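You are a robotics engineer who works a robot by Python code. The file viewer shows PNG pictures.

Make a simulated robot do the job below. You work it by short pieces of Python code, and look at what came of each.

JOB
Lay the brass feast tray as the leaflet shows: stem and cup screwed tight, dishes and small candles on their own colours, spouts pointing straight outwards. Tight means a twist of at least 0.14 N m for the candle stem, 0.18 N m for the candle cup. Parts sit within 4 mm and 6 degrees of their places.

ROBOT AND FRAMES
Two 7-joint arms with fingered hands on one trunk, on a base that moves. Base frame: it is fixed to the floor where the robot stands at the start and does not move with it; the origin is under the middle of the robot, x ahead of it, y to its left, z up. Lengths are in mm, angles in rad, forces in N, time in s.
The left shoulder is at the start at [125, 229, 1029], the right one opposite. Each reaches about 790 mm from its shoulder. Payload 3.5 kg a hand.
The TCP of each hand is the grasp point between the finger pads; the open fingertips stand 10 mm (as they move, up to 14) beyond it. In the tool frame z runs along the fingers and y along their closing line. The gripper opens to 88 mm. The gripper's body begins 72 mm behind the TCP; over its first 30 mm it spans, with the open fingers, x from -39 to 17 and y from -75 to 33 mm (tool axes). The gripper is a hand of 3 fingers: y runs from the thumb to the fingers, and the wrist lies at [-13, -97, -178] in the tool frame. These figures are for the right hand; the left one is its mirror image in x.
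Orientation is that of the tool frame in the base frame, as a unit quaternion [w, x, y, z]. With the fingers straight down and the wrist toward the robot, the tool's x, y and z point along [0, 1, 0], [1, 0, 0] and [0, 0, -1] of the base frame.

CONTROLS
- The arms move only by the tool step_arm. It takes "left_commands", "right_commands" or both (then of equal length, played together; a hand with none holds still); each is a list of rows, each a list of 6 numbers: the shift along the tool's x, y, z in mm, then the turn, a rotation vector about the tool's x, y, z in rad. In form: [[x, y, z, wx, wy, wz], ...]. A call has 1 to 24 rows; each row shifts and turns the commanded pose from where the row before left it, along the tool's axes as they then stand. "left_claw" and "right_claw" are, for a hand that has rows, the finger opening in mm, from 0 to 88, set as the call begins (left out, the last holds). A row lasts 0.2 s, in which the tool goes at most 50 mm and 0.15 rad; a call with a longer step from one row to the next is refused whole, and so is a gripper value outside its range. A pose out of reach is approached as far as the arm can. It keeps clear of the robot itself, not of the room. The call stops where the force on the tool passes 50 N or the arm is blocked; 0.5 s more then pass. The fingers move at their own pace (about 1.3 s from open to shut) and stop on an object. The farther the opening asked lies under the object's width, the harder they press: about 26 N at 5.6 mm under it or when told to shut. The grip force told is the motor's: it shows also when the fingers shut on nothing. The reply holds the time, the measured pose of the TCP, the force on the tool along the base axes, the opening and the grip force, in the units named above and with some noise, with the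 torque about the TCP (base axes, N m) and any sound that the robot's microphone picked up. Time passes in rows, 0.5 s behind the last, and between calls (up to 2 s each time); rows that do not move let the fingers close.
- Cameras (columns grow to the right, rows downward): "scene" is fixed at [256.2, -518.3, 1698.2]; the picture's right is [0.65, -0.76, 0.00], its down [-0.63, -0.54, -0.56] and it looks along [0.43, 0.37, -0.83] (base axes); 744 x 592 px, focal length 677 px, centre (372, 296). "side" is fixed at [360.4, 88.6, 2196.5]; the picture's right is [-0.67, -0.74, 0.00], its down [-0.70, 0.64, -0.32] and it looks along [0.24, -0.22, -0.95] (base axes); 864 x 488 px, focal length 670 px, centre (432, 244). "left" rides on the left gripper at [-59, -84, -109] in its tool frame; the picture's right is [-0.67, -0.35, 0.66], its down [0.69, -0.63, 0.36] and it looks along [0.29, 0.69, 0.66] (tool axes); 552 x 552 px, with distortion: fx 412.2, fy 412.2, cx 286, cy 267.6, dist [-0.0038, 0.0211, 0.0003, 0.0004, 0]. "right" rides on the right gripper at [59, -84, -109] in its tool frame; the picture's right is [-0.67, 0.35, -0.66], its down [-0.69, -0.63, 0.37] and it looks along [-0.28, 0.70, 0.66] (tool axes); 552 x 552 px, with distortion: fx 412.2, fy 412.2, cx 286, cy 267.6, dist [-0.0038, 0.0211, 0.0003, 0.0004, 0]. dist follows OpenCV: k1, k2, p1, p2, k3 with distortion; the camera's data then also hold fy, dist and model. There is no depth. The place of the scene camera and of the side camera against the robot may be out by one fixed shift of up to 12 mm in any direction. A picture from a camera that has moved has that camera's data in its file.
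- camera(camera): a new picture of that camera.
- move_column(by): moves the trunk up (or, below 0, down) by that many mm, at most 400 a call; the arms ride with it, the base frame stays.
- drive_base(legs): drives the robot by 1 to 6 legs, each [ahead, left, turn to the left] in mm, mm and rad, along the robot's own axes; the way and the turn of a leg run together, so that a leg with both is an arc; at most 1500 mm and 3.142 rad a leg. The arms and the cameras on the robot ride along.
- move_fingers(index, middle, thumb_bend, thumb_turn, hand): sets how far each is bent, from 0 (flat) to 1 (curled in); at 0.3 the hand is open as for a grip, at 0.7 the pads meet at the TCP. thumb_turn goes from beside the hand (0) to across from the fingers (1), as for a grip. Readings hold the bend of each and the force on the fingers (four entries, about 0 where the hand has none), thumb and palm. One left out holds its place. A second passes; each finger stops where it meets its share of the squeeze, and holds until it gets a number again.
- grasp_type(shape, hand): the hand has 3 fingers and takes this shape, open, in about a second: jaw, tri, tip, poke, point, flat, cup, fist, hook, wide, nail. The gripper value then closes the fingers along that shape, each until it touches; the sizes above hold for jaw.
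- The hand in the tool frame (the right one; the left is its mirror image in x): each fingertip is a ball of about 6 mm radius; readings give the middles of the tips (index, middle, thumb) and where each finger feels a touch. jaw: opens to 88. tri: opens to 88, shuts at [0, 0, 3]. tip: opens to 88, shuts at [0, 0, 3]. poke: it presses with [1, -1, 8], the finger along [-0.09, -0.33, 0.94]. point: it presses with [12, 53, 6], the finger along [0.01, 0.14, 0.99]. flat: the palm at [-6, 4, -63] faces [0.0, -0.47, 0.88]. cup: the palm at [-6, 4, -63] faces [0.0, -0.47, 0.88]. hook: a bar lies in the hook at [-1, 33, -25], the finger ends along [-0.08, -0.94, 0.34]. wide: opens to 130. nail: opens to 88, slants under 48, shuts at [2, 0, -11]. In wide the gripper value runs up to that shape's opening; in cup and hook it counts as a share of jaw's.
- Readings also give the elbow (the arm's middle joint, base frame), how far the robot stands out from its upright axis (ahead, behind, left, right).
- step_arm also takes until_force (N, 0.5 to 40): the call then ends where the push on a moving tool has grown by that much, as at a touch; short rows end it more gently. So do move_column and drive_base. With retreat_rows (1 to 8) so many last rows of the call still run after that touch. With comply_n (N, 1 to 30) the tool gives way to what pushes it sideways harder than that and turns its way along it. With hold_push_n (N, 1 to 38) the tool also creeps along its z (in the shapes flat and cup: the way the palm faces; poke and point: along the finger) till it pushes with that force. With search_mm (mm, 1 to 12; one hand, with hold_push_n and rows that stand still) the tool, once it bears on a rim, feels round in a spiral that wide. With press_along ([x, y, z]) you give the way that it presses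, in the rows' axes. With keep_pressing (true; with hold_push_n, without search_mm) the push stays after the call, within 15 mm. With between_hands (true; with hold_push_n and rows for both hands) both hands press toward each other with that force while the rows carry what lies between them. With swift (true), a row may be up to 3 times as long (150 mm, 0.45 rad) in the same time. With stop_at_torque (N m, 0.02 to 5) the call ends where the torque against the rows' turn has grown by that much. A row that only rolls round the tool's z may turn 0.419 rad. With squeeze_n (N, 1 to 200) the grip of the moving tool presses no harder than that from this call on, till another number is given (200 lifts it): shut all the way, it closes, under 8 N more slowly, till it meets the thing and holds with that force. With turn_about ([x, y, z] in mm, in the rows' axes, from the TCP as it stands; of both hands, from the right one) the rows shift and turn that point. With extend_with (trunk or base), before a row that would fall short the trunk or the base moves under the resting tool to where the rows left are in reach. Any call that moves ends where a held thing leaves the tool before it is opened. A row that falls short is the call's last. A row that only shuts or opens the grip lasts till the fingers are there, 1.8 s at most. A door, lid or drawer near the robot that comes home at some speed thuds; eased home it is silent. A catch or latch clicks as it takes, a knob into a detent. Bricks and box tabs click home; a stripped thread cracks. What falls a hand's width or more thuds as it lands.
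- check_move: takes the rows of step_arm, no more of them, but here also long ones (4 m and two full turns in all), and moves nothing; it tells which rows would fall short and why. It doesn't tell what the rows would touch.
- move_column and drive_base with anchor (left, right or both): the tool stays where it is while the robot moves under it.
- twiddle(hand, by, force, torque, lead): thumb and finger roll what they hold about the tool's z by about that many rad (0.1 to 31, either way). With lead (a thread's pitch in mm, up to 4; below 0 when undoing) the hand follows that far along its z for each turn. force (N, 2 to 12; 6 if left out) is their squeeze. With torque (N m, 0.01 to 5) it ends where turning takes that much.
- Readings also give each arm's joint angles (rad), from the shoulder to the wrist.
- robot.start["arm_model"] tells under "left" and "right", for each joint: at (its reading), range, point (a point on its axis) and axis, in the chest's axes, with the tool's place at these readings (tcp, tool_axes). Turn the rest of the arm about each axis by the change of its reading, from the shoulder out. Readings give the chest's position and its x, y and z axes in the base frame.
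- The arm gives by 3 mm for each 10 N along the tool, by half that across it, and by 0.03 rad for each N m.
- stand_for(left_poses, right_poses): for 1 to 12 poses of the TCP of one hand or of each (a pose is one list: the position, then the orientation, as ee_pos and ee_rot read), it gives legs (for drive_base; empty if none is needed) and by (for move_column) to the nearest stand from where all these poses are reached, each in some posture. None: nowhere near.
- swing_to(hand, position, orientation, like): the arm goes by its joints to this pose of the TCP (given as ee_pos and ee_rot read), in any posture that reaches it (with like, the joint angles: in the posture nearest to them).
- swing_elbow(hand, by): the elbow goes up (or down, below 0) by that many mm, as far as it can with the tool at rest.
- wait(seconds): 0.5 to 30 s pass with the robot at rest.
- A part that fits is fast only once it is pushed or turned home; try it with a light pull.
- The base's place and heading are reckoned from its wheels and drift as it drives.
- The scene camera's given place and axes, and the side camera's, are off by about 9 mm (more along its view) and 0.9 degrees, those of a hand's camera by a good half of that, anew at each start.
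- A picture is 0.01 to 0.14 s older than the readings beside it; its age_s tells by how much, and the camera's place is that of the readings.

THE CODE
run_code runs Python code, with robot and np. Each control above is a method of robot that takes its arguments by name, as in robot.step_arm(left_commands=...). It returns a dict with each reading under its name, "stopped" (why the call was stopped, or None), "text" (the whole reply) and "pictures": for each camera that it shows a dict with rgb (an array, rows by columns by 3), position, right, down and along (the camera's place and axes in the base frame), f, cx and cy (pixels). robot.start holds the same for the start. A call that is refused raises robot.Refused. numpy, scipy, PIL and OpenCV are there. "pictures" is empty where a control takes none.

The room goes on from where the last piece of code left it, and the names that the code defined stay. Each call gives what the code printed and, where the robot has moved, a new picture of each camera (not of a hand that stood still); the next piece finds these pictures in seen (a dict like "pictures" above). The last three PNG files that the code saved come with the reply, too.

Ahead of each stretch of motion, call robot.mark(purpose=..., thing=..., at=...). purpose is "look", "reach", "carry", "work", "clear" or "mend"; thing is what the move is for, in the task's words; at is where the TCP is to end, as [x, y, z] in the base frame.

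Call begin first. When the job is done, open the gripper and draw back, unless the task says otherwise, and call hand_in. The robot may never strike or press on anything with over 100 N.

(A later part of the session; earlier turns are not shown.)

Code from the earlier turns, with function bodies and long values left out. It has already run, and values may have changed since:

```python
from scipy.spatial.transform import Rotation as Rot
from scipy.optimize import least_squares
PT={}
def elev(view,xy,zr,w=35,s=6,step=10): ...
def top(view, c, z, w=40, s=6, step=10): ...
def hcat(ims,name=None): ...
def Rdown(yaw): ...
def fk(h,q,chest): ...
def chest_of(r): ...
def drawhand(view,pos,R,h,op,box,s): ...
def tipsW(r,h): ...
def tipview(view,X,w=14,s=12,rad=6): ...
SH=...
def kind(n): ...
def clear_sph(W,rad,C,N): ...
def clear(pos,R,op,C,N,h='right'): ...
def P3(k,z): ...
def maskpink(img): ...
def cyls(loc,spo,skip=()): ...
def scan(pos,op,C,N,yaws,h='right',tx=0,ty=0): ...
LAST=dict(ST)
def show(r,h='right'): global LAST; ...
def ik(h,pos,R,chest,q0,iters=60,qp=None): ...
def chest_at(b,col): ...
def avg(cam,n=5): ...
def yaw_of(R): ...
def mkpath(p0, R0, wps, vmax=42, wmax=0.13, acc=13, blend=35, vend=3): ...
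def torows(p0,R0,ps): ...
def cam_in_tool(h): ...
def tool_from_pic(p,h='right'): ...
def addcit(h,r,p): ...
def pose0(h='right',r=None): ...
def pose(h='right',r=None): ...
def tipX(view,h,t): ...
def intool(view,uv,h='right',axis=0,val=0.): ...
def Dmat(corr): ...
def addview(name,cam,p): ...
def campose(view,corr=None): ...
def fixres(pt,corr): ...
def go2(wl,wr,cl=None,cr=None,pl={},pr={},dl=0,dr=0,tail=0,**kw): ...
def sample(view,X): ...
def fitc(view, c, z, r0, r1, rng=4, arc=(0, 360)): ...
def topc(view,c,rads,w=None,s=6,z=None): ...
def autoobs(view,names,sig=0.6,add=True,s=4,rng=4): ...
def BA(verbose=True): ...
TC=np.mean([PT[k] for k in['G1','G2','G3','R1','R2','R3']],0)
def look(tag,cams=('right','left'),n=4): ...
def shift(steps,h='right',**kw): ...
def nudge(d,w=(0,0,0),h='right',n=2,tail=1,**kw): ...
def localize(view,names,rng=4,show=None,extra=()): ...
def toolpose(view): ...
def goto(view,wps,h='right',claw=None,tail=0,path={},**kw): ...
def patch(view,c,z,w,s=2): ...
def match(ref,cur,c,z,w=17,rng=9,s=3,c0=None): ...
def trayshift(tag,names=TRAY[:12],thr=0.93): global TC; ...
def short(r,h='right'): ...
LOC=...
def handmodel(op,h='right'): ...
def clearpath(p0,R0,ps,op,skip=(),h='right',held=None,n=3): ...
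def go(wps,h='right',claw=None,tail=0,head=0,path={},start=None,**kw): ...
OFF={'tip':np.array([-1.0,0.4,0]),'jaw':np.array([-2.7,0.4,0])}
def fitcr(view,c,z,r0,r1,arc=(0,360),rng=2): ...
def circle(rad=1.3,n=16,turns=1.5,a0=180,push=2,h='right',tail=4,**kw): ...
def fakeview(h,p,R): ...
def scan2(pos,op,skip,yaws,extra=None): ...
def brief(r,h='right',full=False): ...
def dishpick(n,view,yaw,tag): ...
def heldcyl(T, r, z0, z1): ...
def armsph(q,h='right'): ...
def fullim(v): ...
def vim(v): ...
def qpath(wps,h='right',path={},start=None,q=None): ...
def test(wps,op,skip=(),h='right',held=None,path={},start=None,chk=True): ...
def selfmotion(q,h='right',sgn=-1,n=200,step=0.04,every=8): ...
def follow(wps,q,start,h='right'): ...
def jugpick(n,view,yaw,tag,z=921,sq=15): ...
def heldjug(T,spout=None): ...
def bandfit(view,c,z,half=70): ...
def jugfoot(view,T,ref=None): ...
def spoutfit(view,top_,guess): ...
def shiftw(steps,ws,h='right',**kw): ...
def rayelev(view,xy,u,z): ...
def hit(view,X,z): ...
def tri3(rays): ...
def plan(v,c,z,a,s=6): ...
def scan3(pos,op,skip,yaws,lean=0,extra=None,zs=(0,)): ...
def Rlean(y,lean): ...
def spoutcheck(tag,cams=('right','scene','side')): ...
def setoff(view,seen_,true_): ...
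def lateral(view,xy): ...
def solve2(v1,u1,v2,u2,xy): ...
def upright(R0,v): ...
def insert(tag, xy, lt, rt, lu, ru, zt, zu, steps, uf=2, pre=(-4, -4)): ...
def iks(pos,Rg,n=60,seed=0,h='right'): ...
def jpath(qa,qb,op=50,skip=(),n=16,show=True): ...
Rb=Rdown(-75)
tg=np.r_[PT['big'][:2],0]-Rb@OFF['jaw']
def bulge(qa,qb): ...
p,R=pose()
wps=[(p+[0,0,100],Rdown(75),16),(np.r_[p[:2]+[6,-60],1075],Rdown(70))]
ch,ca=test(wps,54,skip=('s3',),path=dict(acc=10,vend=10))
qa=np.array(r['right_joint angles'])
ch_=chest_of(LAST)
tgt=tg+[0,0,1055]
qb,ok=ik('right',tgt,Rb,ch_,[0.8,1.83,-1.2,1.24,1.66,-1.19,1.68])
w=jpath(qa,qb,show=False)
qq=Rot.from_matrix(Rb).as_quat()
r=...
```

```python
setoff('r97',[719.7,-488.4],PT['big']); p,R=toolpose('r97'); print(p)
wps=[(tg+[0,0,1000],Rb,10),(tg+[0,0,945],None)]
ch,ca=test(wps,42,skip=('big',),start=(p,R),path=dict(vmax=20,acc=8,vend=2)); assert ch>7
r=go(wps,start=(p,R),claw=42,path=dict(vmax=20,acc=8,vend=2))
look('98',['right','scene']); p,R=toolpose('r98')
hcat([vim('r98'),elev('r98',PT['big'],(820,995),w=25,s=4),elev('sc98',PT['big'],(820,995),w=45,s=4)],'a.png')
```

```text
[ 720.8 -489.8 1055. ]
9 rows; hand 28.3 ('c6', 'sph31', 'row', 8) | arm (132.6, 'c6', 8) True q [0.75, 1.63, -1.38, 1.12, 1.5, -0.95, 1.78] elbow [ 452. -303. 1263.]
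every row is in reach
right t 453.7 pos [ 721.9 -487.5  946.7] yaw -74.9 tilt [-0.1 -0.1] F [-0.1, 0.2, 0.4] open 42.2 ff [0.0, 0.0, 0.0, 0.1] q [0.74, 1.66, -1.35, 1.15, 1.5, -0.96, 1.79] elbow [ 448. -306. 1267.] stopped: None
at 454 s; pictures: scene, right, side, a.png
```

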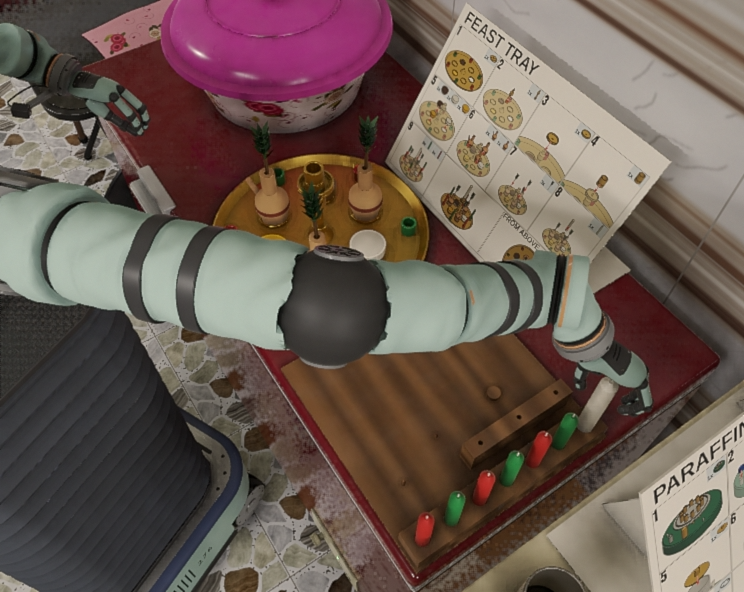

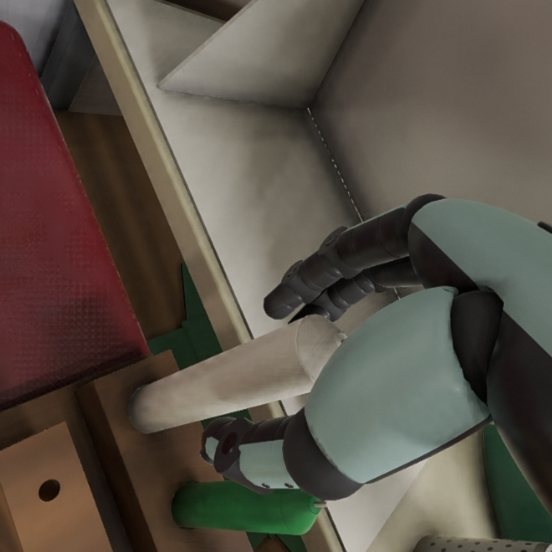

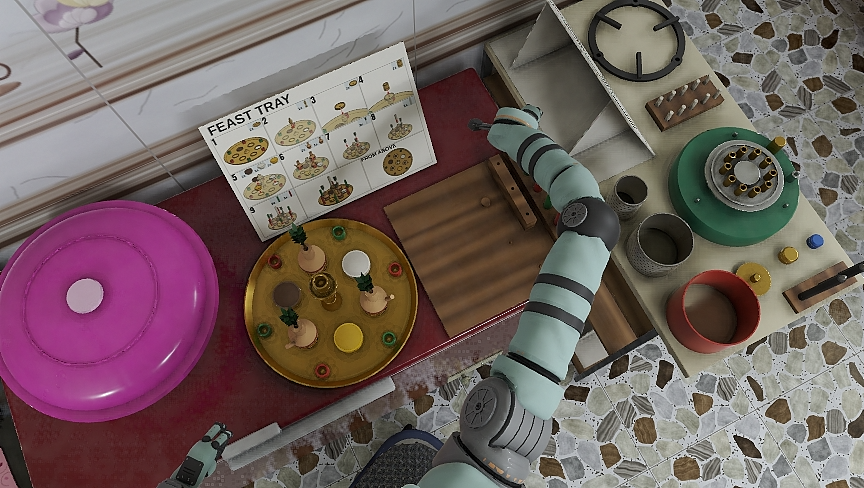

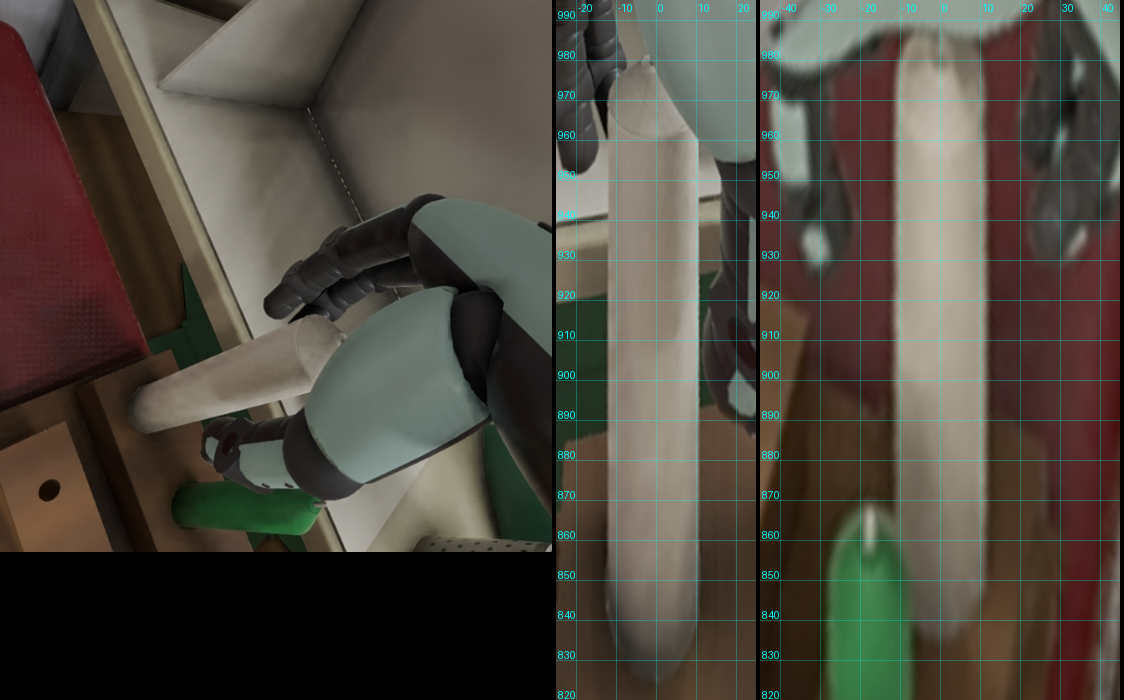

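```python
r=robot.step_arm(right_commands=[[0,1.0,0.5,0,0,0],[0,0.9,0.5,0,0,0]]+[[0]*6]*6,right_claw=0,squeeze_n=12); brief(r); print(r['right_finger forces'])
look('99',['right']); assert 8<r['right_opening']<22
robot.mark(purpose='carry',thing='big candle',at=[741.,26.,1075.])
r=shift([[0,0,3]]+[[0,0,5]]*6,until_force=5); print(r['right_finger forces'])
look('100',['right','scene']); p,R=toolpose('r100')
hcat([vim('r100'),elev('r99',PT['big'],(820,995),w=25,s=4),elev('r100',PT['big'],(820,995),w=25,s=4),elev('sc100',PT['big'],(820,995),w=25,s=4)],'a.png')
```

```text
right t 455.5 pos [ 722.7 -488.9  942.7] yaw -75.0 tilt [-0.2  0. ] F [-0.08, -0.04, 0.16] open 15.2 ff [6.0, 3.0, 8.5, 0.0] q [0.74, 1.64, -1.35, 1.14, 1.5, -0.95, 1.78] elbow [ 450. -304. 1264.] stopped: None
   > right_touch: [[3.5, 7.9, 2.8], [-8.3, 8.9, 3.1], [-1.2, -11.9, 1.7]]
[6.0, 3.0, 0.0, 0.0, 8.5, 0.0]
right t 457.4 pos [ 720.7 -490.1  978.4] yaw -75.0 tilt [-0.1 -0. ] F [-0.3, -0.2, 0.1] open 15.7 ff [5.5, 3.1, 8.1, 0.0] q [0.76, 1.71, -1.33, 1.18, 1.54, -1.01, 1.75] elbow [ 442. -308. 1285.] stopped: None
   > right_touch: [[2.8, 8.3, 2.4], [-7.5, 9.2, 3.0], [-1.0, -12.8, 1.6]]
[5.5, 3.1, 0.0, 0.0, 8.1, 0.0]
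at 457 s; pictures: scene, right, side, a.png
```

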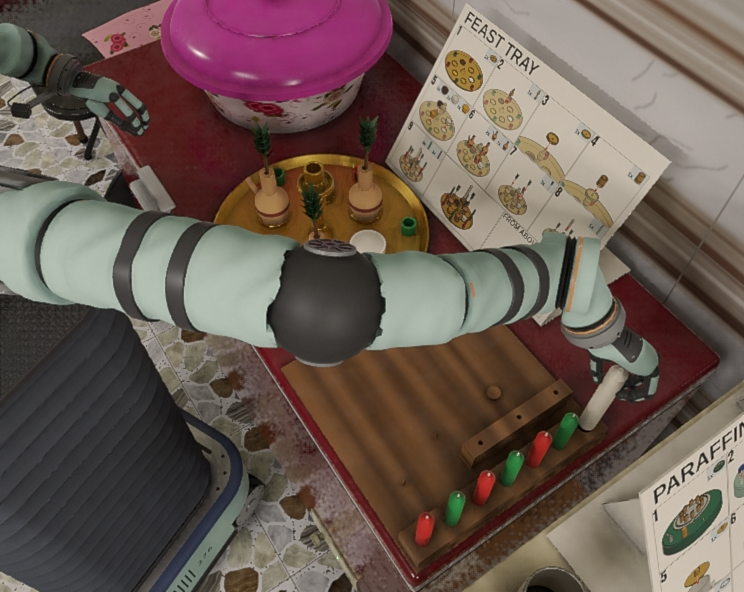

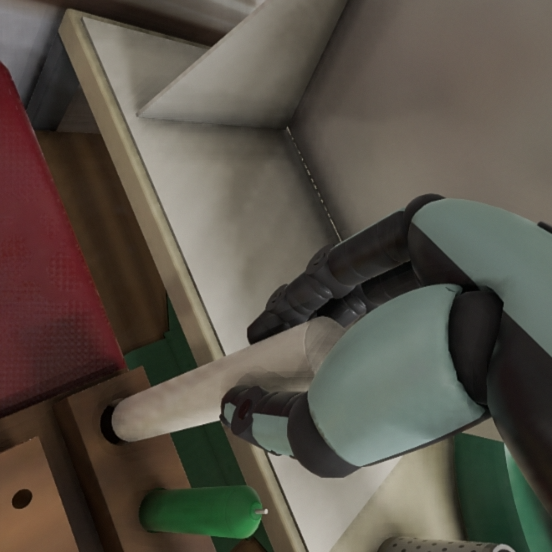

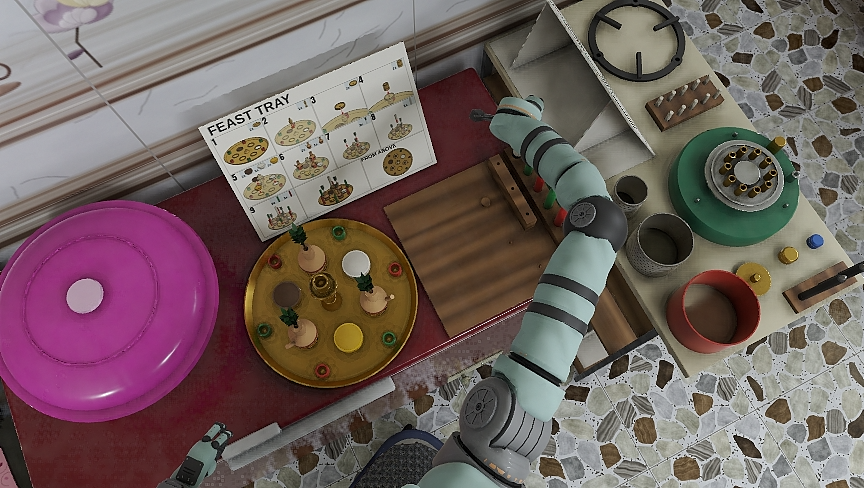

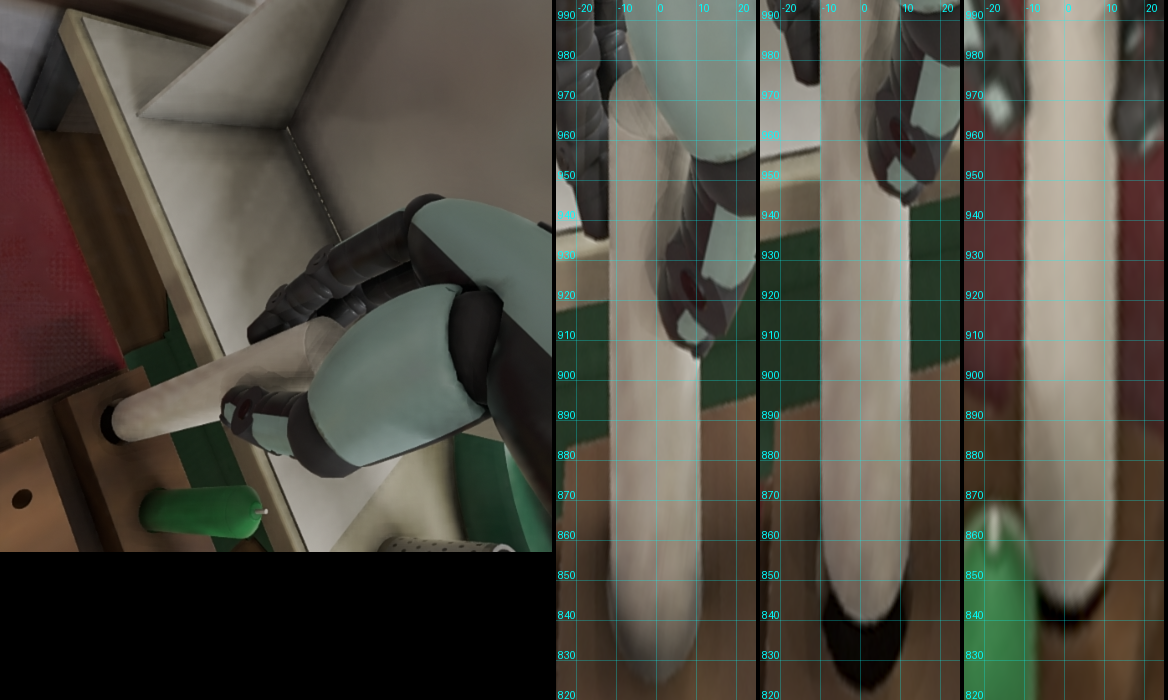

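```python
BT=np.array([-2.4,-0.6,0]); HB=np.array([[BT[0],BT[1],z_,11] for z_ in range(-20,106,10)]+[[BT[0],BT[1],103,11]])
CUP=np.r_[741.0,24.3,981.3]
Rg=Rdown(25); t2=np.r_[CUP[:2],0]-Rg@BT
wps=[(p+[0,3,40],R,20),(np.r_[735,-390,1070],Rdown(-55),50),(np.r_[758,-90,1120],Rdown(15),50),(t2+[3,-8,1120],Rg,8),(t2+[0,0,1105],Rg)]
test(wps[:-1]+[(t2+[0,0,1105],Rg,2),(t2+[0,0,1070],Rg)],16,skip=('big','cup','stem','pan'),held=HB,path=dict(vmax=36,acc=9))
ch,ca=test(wps,16,skip=('big',),held=HB,path=dict(vmax=36,acc=9)); qpath(wps,path=dict(vmax=50,acc=20))
```

```text
23 rows; hand 26.0 ('c6', 'held', 'row', 2) | arm (166.2, 's3', 22) True q [1.1, 1.48, -1.06, 2.18, 1.45, -1.16, 1.17] elbow [ 509. -270. 1278.]
every row is in reach
22 rows; hand 9.5 ('cup', 'held', 'row', 21) | arm (168.9, 'c6', 0) True q [1.18, 1.51, -1.03, 2.17, 1.58, -1.22, 1.15] elbow [ 507. -270. 1294.]
every row is in reach
0 [ 721. -489.  990.] -75 [0.78, 1.72, -1.32, 1.19, 1.56, -1.04, 1.74] True [ 439. -306. 1286.]
1 [ 722. -482. 1018.] -74 [0.81, 1.78, -1.3, 1.25, 1.58, -1.1, 1.73] True [ 430. -307. 1302.]
2 [ 726. -448. 1039.] -67 [0.84, 1.86, -1.27, 1.41, 1.56, -1.1, 1.72] True [ 415. -308. 1321.]
3 [ 731. -414. 1057.] -60 [0.87, 1.91, -1.24, 1.54, 1.54, -1.11, 1.69] True [ 404. -307. 1333.]
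4 [ 735. -382. 1070.] -53 [0.89, 1.95, -1.22, 1.65, 1.53, -1.1, 1.64] True [ 396. -307. 1342.]
5 [ 738. -351. 1076.] -46 [0.9, 1.97, -1.2, 1.74, 1.52, -1.07, 1.59] True [ 390. -306. 1348.]
6 [ 740. -321. 1082.] -39 [0.91, 1.99, -1.19, 1.82, 1.51, -1.05, 1.53] True [ 387. -305. 1351.]
7 [ 743. -291. 1087.] -32 [0.93, 1.99, -1.17, 1.88, 1.51, -1.03, 1.46] True [ 386. -305. 1353.]
8 [ 745. -261. 1092.] -25 [0.95, 1.99, -1.15, 1.94, 1.52, -1.01, 1.39] True [ 387. -305. 1353.]
9 [ 747. -231. 1097.] -18 [0.97, 1.98, -1.13, 1.98, 1.53, -1.0, 1.31] True [ 390. -305. 1351.]
10 [ 750. -201. 1102.] -11 [0.99, 1.95, -1.11, 2.02, 1.56, -0.99, 1.22] True [ 396. -305. 1349.]
11 [ 752. -171. 1107.] -4 [1.02, 1.92, -1.08, 2.04, 1.59, -1.0, 1.14] True [ 404. -304. 1344.]
12 [ 754. -140. 1112.] 3 [1.04, 1.88, -1.06, 2.05, 1.63, -1.01, 1.05] True [ 415. -303. 1339.]
13 [ 756. -109. 1116.] 10 [1.07, 1.82, -1.04, 2.06, 1.67, -1.03, 0.97] True [ 428. -301. 1332.]
14 [ 754.  -66. 1120.] 17 [1.11, 1.74, -1.02, 2.09, 1.68, -1.08, 0.97] True [ 450. -295. 1322.]
15 [ 749.  -19. 1120.] 22 [1.16, 1.64, -1.01, 2.13, 1.66, -1.16, 1.04] True [ 477. -285. 1310.]
16 [ 744.   14. 1120.] 25 [1.19, 1.56, -1.01, 2.15, 1.64, -1.22, 1.1] True [ 498. -274. 1302.]
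17 [ 741.   25. 1107.] 25 [1.18, 1.52, -1.02, 2.17, 1.59, -1.22, 1.14] True [ 505. -270. 1295.]
18 [ 741.   27. 1105.] 25 [1.18, 1.51, -1.03, 2.17, 1.58, -1.22, 1.15] True [ 507. -270. 1294.]
at 457 s; pictures: scene, side
```

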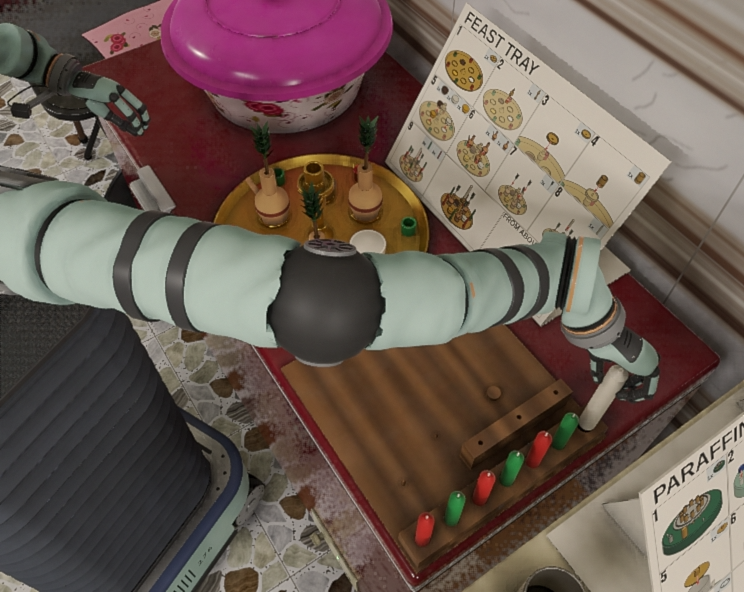

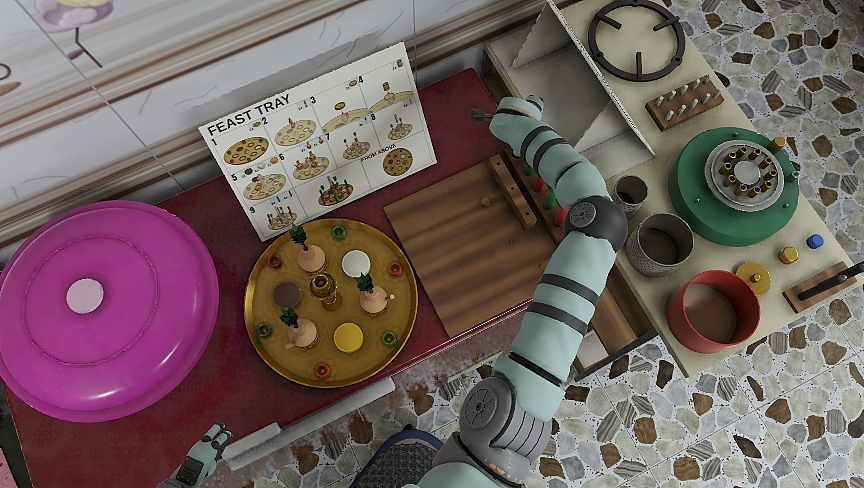

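```python
r=go(wps,tail=2,path=dict(vmax=36,acc=9)); print(r['right_finger forces'])
look('101',['right','left','scene'],n=6); localize('l101',['G1','R3'],rng=6)
hcat([elev('r101',CUP,(940,1110),w=25,s=5,step=10),elev('l101',CUP,(940,1110),w=25,s=5,step=10),elev('sc101',CUP,(940,1110),w=25,s=5,step=10),topc('r101',CUP,[11.5,15],w=22,s=12)],'a.png')
```

```text
right t 462.9 pos [ 739.6   26.1 1105. ] yaw 24.9 tilt [0.2 0.1] F [-0.05, -0.04, -0.19] open 13.9 ff [4.8, 3.6, 7.6, 0.1] q [1.21, 1.54, -1.06, 2.2, 1.58, -1.2, 1.16] elbow [ 509. -270. 1300.] stopped: None
   > right_touch: [[4.3, 8.0, 3.4], [-8.6, 9.4, 2.9], [-1.3, -11.8, 3.0]]
[4.8, 3.6, 0.1, 0.1, 7.6, 0.1]
loc l101 [ 1.4 -1.  -0.1] [-0.02, -0.01, 0.01] res px [0.8 0.6]
at 463 s; pictures: scene, right, side, a.png
```

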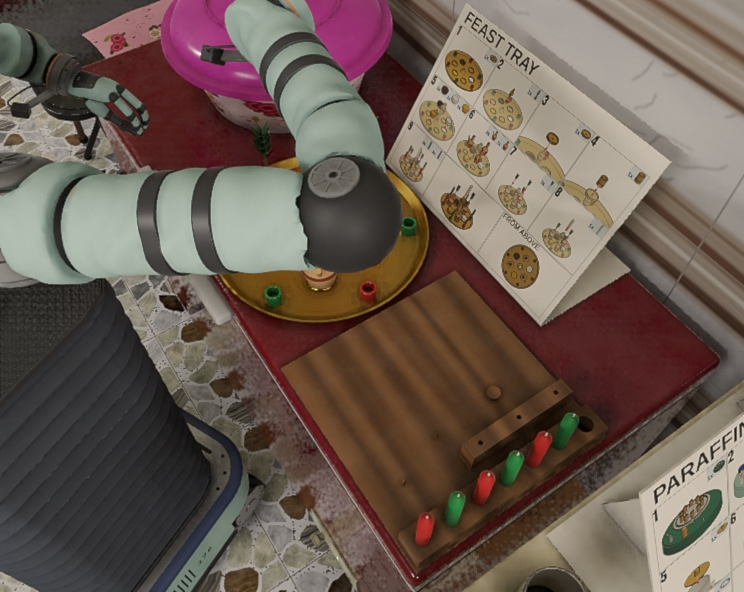

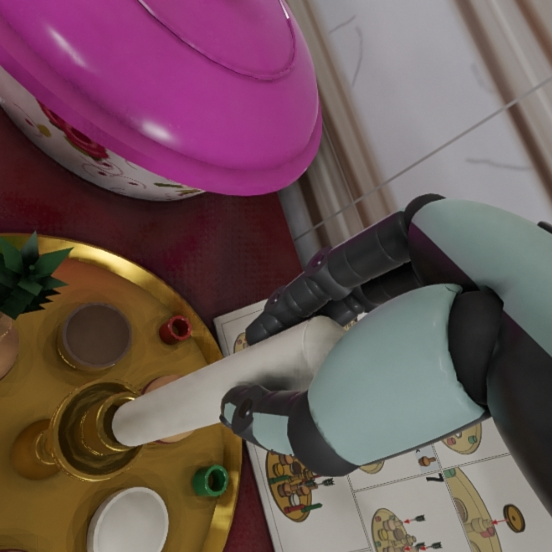

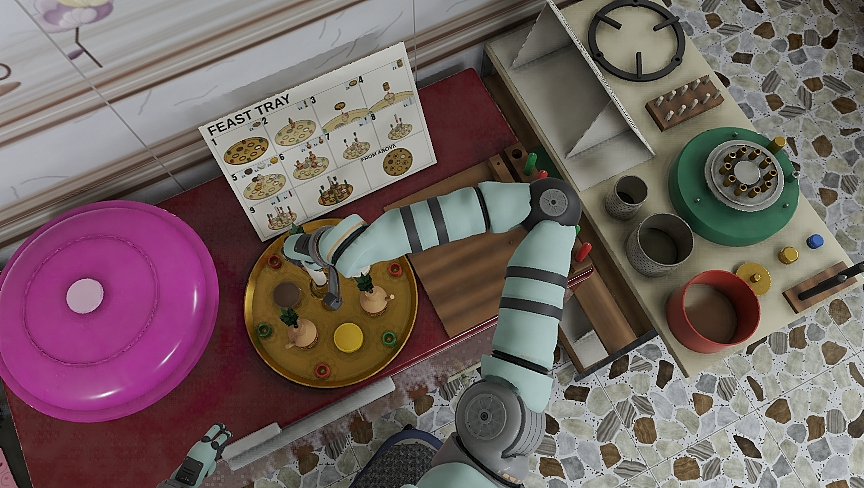

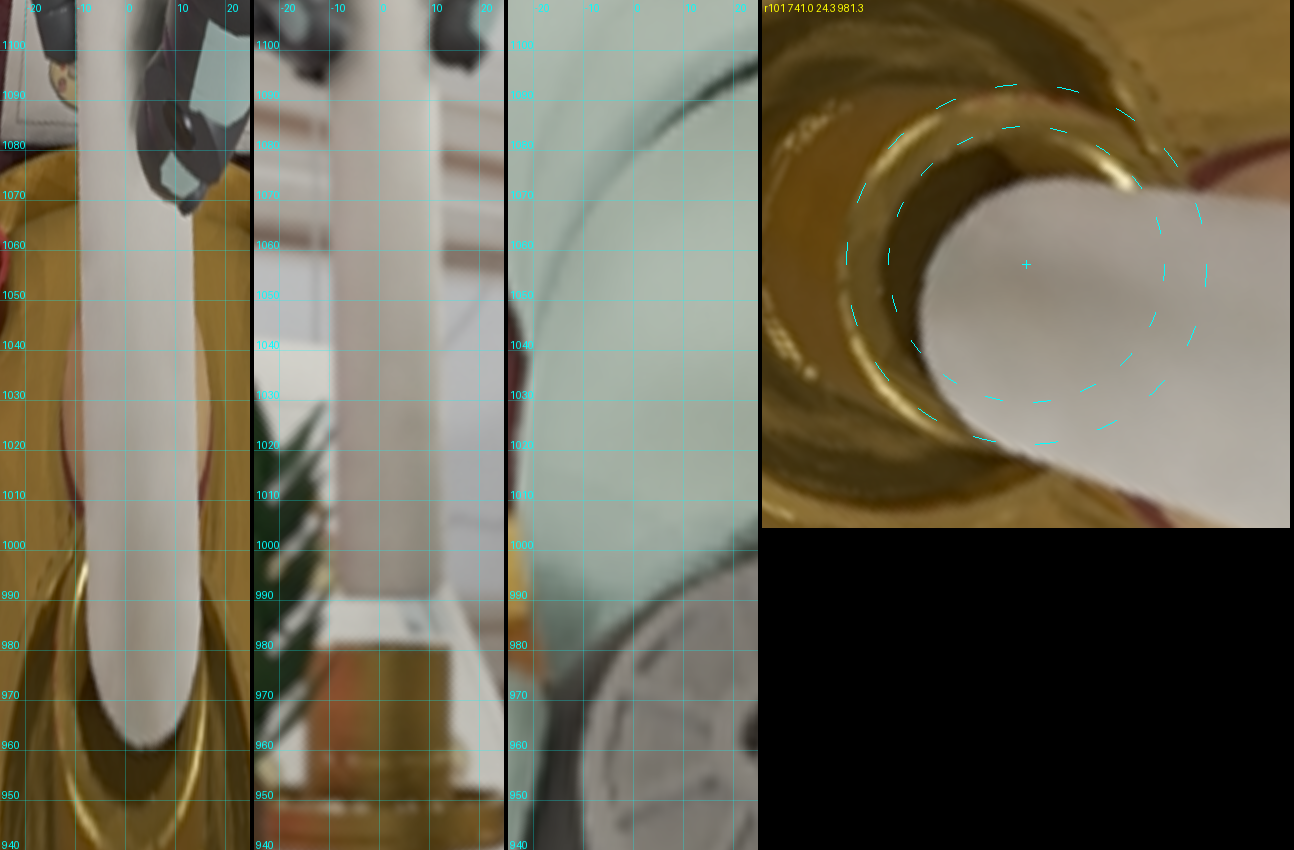

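```python
def edges(view,xy,z0,z1,r,u0=0,rng=4,dr=1.0):
    ex=np.r_[lateral(view,xy),0]; u=np.arange(u0-r-rng-3,u0+r+rng+3,.1); zs=np.linspace(z0,z1,12)
    X=np.r_[xy[:2],0][None,None]+u[None,:,None]*ex+zs[:,None,None]*np.array([0,0,1.]); I=np.sqrt(sample(view,X)+3).mean(0)
    from scipy.ndimage import gaussian_filter1d as gf
    g=np.linalg.norm(gf(I,4,axis=0,order=1),axis=1); best=(-1,)
    for c in np.arange(u0-rng,u0+rng,.1):
        for rr in np.arange(r-dr,r+dr+.01,.1):
            a,b=np.interp([c-rr,c+rr],u,g); s=np.sqrt(a)+np.sqrt(b)
            if s>best[0]: best=(s,c,rr,a,b)
    return round(best[1],2),round(best[2],2),round(best[3]*100,1),round(best[4]*100,1)
for z in(992,1005,1020,1040,1060,1080): print(z,edges('l101',CUP,z,z+6,11,1),edges('r101',CUP,z,z+6,11,2))
print('cup L',edges('l101',CUP,962,978,14.5,0,2),'R',fitcr('r101',CUP,981.3,9.5,16.5,arc=(50,240),rng=2))
print(lateral('l101',CUP),lateral('r101',CUP))
```

```text
992 (np.float64(-0.7), np.float64(12.0), np.float64(29.3), np.float64(7.4)) (np.float64(2.9), np.float64(12.0), np.float64(46.5), np.float64(65.6))
1005 (np.float64(0.7), np.float64(11.5), np.float64(18.1), np.float64(8.2)) (np.float64(3.3), np.float64(11.4), np.float64(56.1), np.float64(71.6))
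1020 (np.float64(-1.3), np.float64(12.0), np.float64(21.2), np.float64(5.4)) (np.float64(3.1), np.float64(11.3), np.float64(29.1), np.float64(28.2))
1040 (np.float64(1.0), np.float64(10.2), np.float64(13.4), np.float64(6.0)) (np.float64(2.7), np.float64(11.4), np.float64(35.8), np.float64(39.1))
1060 (np.float64(1.5), np.float64(11.2), np.float64(8.1), np.float64(13.4)) (np.float64(2.3), np.float64(11.3), np.float64(46.7), np.float64(66.0))
1080 (np.float64(1.2), np.float64(11.0), np.float64(6.7), np.float64(14.0)) (np.float64(1.3), np.float64(10.7), np.float64(37.4), np.float64(22.4))
cup L (np.float64(-0.2), np.float64(14.4), np.float64(8.6), np.float64(36.2)) R (array([740.1,  23.4, 981.3]), np.float64(11.249999999999995), np.float64(14.949999999999982))
[-0.9 -0.5] [-0.2 -1. ]
at 463 s; pictures: none, as the robot has not moved
```

```python
def footfit(view,c,z,r):
    cp,_=campose(view); a=np.degrees(np.arctan2(cp[1]-c[1],cp[0]-c[0])); th=np.radians(a+np.linspace(-75,75,31)); pts=[]
    from scipy.ndimage import gaussian_filter1d as gf
    for t in th:
        rr=np.arange(r-2.5,r+2.5,.05); X=np.stack([c[0]+rr*np.cos(t),c[1]+rr*np.sin(t),0*rr+z],-1); I=np.sqrt(sample(view,X[None])[0]+3); g=np.linalg.norm(gf(I,5,axis=0,order=1),axis=1); pts.append(X[g.argmax(),:2])
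    pts=np.array(pts); s=least_squares(lambda x:np.linalg.norm(pts-x,axis=1)-r,c[:2],loss='soft_l1',f_scale=.15); s2=least_squares(lambda x:np.linalg.norm(pts-x[:2],axis=1)-x[2],np.r_[c[:2],r],loss='soft_l1',f_scale=.15)
    return s.x.round(2).tolist(),s2.x.round(2).tolist(),round(float(np.median(np.abs(s.fun))),2)
print(footfit('r101',np.array([738.8,21.1]),990.3,11.1))
def correct(tag,xy,lt,rt,lu,ru,zt,zu,pre,tail=2):
    p,R=toolpose('r'+tag); tipd=solve2('l'+tag,lt,'r'+tag,rt,xy); topd=solve2('l'+tag,lu,'r'+tag,ru,xy); sl=(tipd-topd)/(zu-zt); at=topd-sl*(p[2]-zu); w=np.array([-sl[1],sl[0],0])
    print('tip',tipd,'top',topd,'tilt',np.degrees(sl),'at tcp',at)
    ps=[];pp=p.copy();RR=R.copy();n=len(pre)
    for dz in pre: pp=pp+[-at[0]/n,-at[1]/n,dz]; RR=Rot.from_rotvec(w/n).as_matrix()@RR; ps.append((pp,RR))
    r=robot.step_arm(right_commands=torows(p,R,ps)+[[0.]*6]*tail); brief(r); return r
r=correct('101',CUP,2.2,2.5,1.3,0.9,992,1085,(-2.5,-2.5),tail=1)
look('102',['right','left'],n=6); localize('l102',['G1','R3'],rng=6)
cc=fitcr('r102',CUP,981.3,9.5,16.5,arc=(50,240),rng=3); print('cup',cc,'L',edges('l102',CUP,962,978,14.5,0,2))
for z in(1000,1020,1040,1058): print(z,edges('r102',CUP,z,z+6,11.2,0,4,.4))
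hcat([elev('r102',CUP,(940,1010),w=20,s=10,step=5),elev('l102',CUP,(960,1030),w=20,s=10,step=5),elev('l102',CUP,(1030,1100),w=20,s=10,step=5),topc('r102',cc[0],[11.5,15],w=22,s=12)],'a.png')
```

```text
([739.83, 20.92], [740.03, 20.86, 11.27], 0.05)
tip [-1.3 -2.3] top [-1.1 -0.7] tilt [-0.1 -1. ] at tcp [-1.1 -0.3]
right t 463.6 pos [ 740.5   26.7 1097.7] yaw 25.0 tilt [0.1 0.8] F [-0.1, -0.4, -0.6] open 13.9 ff [4.7, 3.6, 7.6, 0.0] q [1.19, 1.54, -1.06, 2.2, 1.55, -1.17, 1.16] elbow [ 503. -269. 1296.] stopped: None
   > right_touch: [[4.7, 7.4, 3.6], [-8.4, 9.1, 2.9], [-0.7, -11.7, 3.2]]
loc l102 [ 1.4 -0.9 -0.1] [-0.02, -0.01, 0.01] res px [0.7 0.6]
cup (array([740.5,  23.2, 981.3]), np.float64(14.149999999999984), np.float64(10.649999999999997)) L (np.float64(-0.2), np.float64(14.4), np.float64(7.8), np.float64(36.1))
1000 (np.float64(1.3), np.float64(11.3), np.float64(52.0), np.float64(73.0))
1020 (np.float64(1.1), np.float64(11.2), np.float64(32.2), np.float64(29.2))
1040 (np.float64(1.0), np.float64(11.3), np.float64(44.2), np.float64(33.5))
1058 (np.float64(0.9), np.float64(11.2), np.float64(53.5), np.float64(20.8))
at 464 s; pictures: scene, right, side, a.png
```

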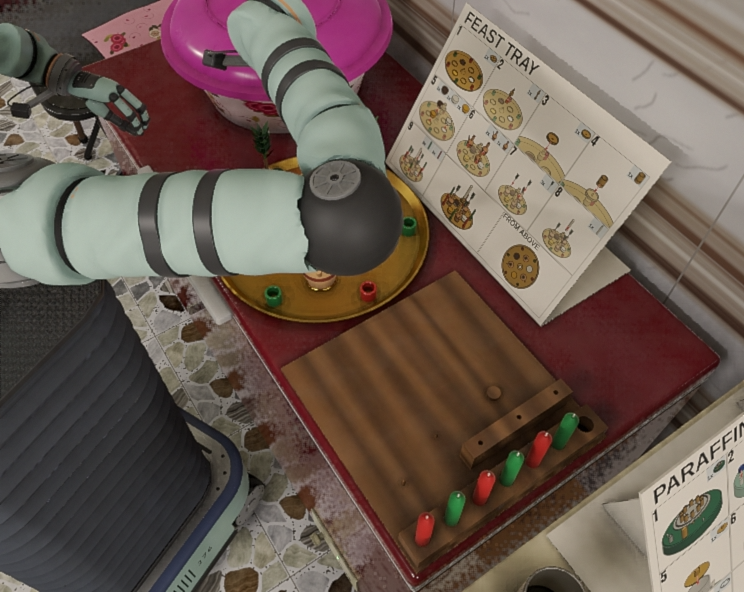

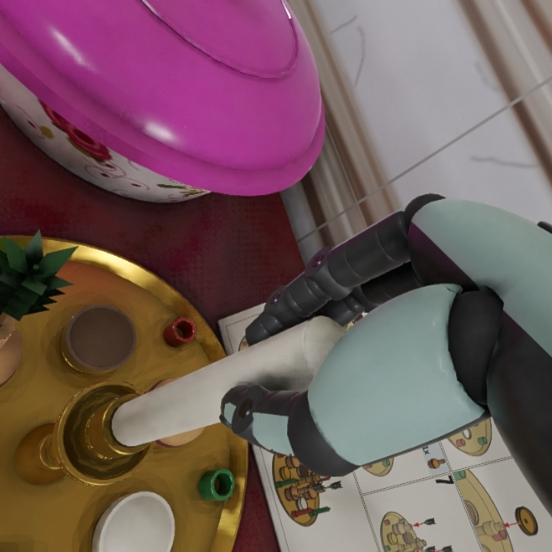

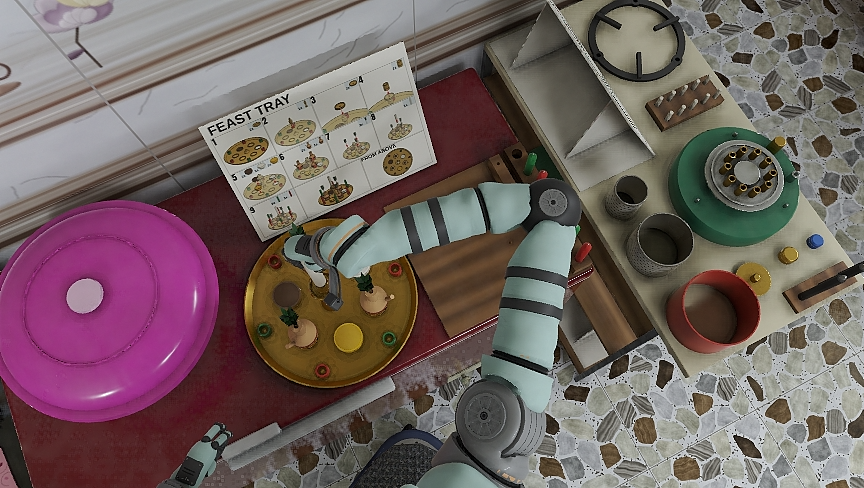

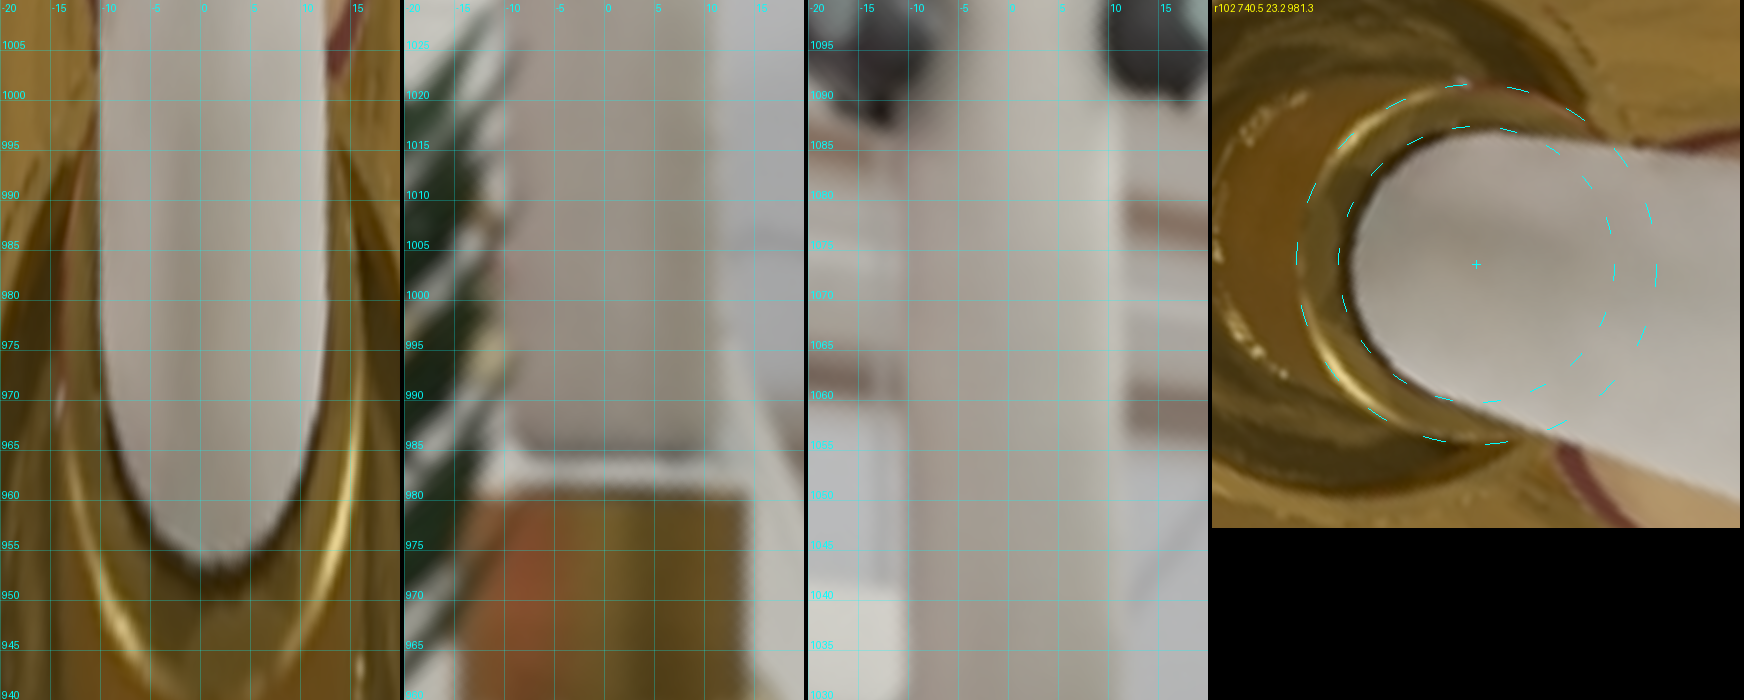

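```python
r=shift([[0.7,0,-0.7],[0,0,-1.5],[0,0,-1.5],[0,0,-1.5],[0,0,-2],[0,0,-3],[0,0,-3],[0,0,-3],[0,0,-3],[0,0,-2],[0,0,-2],[0,0,-2],[0,0,-2]],until_force=3); print(r['right_finger forces'])
look('103',['right','left'],n=4); localize('l103',['G1','R3'],rng=6)
hcat([elev('r103',CUP,(940,1010),w=20,s=10,step=5),elev('l103',CUP,(960,1030),w=20,s=10,step=5),elev('l103',CUP,(1050,1120),w=20,s=10,step=5)],'a.png')
```

```text
right t 466.7 pos [ 741.9   27.7 1074.2] yaw 25.0 tilt [0.2 0.8] F [0.3, -0.4, 2.3] open 14.1 ff [5.6, 4.1, 8.6, 0.0] q [1.13, 1.51, -1.08, 2.19, 1.46, -1.13, 1.18] elbow [ 508. -269. 1288.] stopped: None
   > right_touch: [[2.4, 8.3, 2.6], [-8.2, 8.6, 3.0], [-1.9, -11.9, 2.2]]
[5.6, 4.1, 0.1, 0.0, 8.6, 0.0]
loc l103 [ 1.5 -1.1 -0.1] [-0.02, -0.02, 0.0] res px [0.9 0.7]
at 467 s; pictures: scene, right, side, a.png
```

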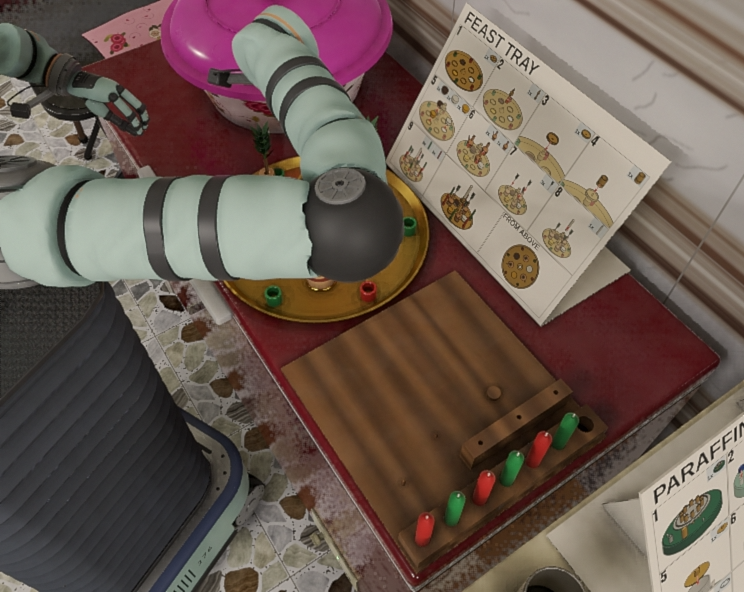

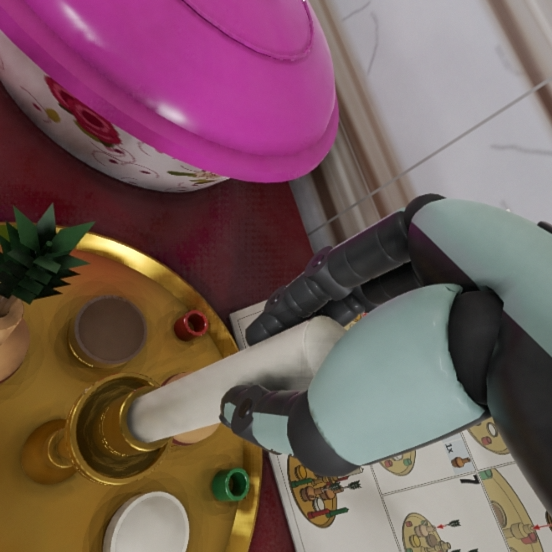

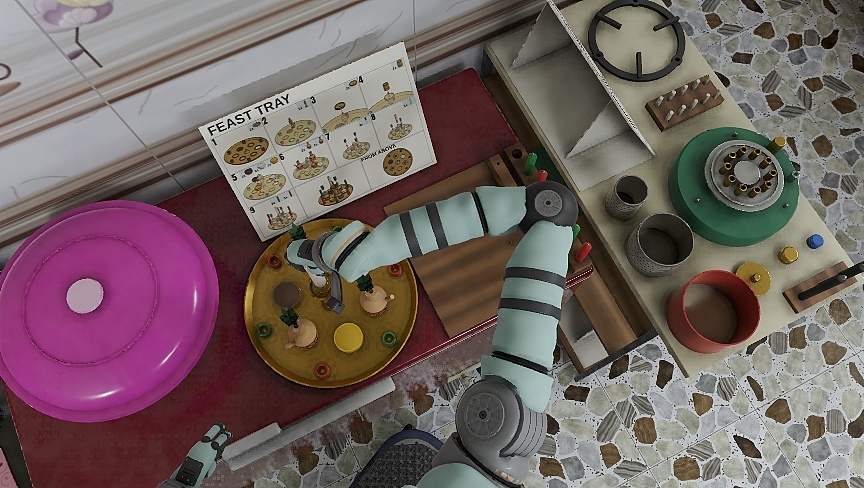

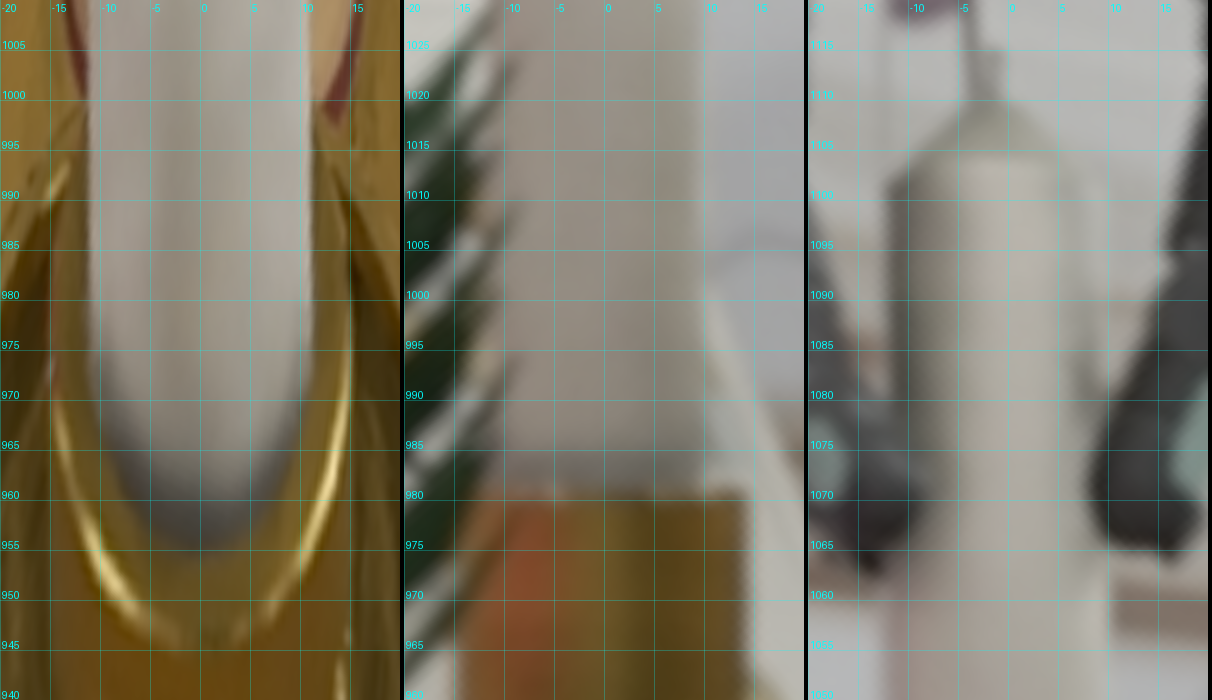

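```python
LOC['big']=np.r_[CUP[:2],960.]; SH['big']=[(11,0,150),(1.5,150,157)]; SH['sprig']=[(4,0,120),(21,75,138)]
for k in('R1','G1','G2','R2','G3','R3'):
    print(k); scan3(P3(k,918),32,(),range(-90,135,10),zs=(0,15,30))
hcat([elev(v,PT['c6'],(820,955),w=20,s=6,step=5) for v in('r100','r98','r89','sc101')],'a.png')
```

```text
R1
-90:20(s1,14) -80:24(pot,80) -70:24(pot,80) -60:24(pot,80) -50:26(pot,80) -40:28(s1,34) -30:20(s1,56) -20:7(big,75) -10:-7(big,75) 0:-17(big,75) 10:-19(big,75) 20:-19(s1,58) 30:-19(s1,58) 40:-21(s1,59) 50:-19(s1,60) 60:-14(s1,60) 70:-9(s1,61) 80:-6(s1,80) 90:-5(s1,80) 100:2(s1,80) 110:14(s1,80) 120:27(s1,80) 130:40(s1,46)
G1
-90:9(pot,80) -80:12(pot,80) -70:21(pot,80) -60:25(pot,80) -50:30(s2,34) -40:25(s2,55) -30:15(s2,56) -20:5(s2,56) -10:-2(s2,56) 0:-12(s2,57) 10:-13(s2,58) 20:-19(s2,58) 30:-21(s2,59) 40:-19(s2,59) 50:-17(s2,60) 60:-16(big,75) 70:-19(big,75) 80:-14(big,75) 90:-2(big,75) 100:4(big,80) 110:-2(big,80) 120:5(big,80) 130:20(s1,80)
G2
-90:-21(s1,59) -80:-18(s1,59) -70:-16(s1,60) -60:-16(big,75) -50:-19(big,75) -40:-13(big,75) -30:-1(big,75) -20:4(big,80) -10:-2(big,80) 0:5(big,80) 10:21(s3,80) 20:14(s3,80) 30:18(s3,80) 40:30(s3,80) 50:29(s1,3) 60:23(s1,3) 70:18(s1,3) 80:14(s1,3) 90:13(s1,3) 100:15(s1,3) 110:13(s1,14) 120:13(s1,14) 130:16(s1,14)
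R2
-90:-19(s3,58) -80:-21(s3,59) -70:-19(s3,60) -60:-15(s3,60) -50:-9(s3,61) -40:-6(s3,80) -30:-5(s3,80) -20:2(s3,80) -10:13(s3,80) 0:27(s3,80) 10:40(s3,46) 20:41(s3,47) 30:40(s3,49) 40:36(s3,49) 50:32(s3,2) 60:26(s3,3) 70:20(s3,3) 80:15(s3,3) 90:12(s3,3) 100:12(s3,3) 110:13(s3,14) 120:12(s3,14) 130:12(s3,14)
G3
-90:17(s2,80) -80:30(s2,80) -70:27(s3,3) -60:21(s3,3) -50:16(s3,3) -40:13(s3,3) -30:12(s3,3) -20:13(s3,3) -10:12(s3,14) 0:12(s3,14) 10:15(s3,14) 20:19(s3,14) 30:24(s3,37) 40:26(s3,37) 50:29(s3,37) 60:30(s3,35) 70:29(s3,34) 80:23(s3,55) 90:13(s3,56) 100:3(s3,56) 110:-3(s3,56) 120:-13(s3,57) 130:-15(s3,58)
R3
-90:40(s2,49) -80:37(s2,49) -70:32(s2,2) -60:26(s2,3) -50:20(s2,3) -40:16(s2,3) -30:14(s2,3) -20:13(s2,3) -10:14(s2,14) 0:13(s2,14) 10:14(s2,14) 20:17(s2,14) 30:22(s2,14) 40:26(s2,37) 50:28(s2,37) 60:31(s2,36) 70:31(s2,35) 80:29(s2,34) 90:21(s2,56) 100:7(big,75) 110:-6(big,75) 120:-16(big,75) 130:-19(big,75)
at 467 s; pictures: a.png
```

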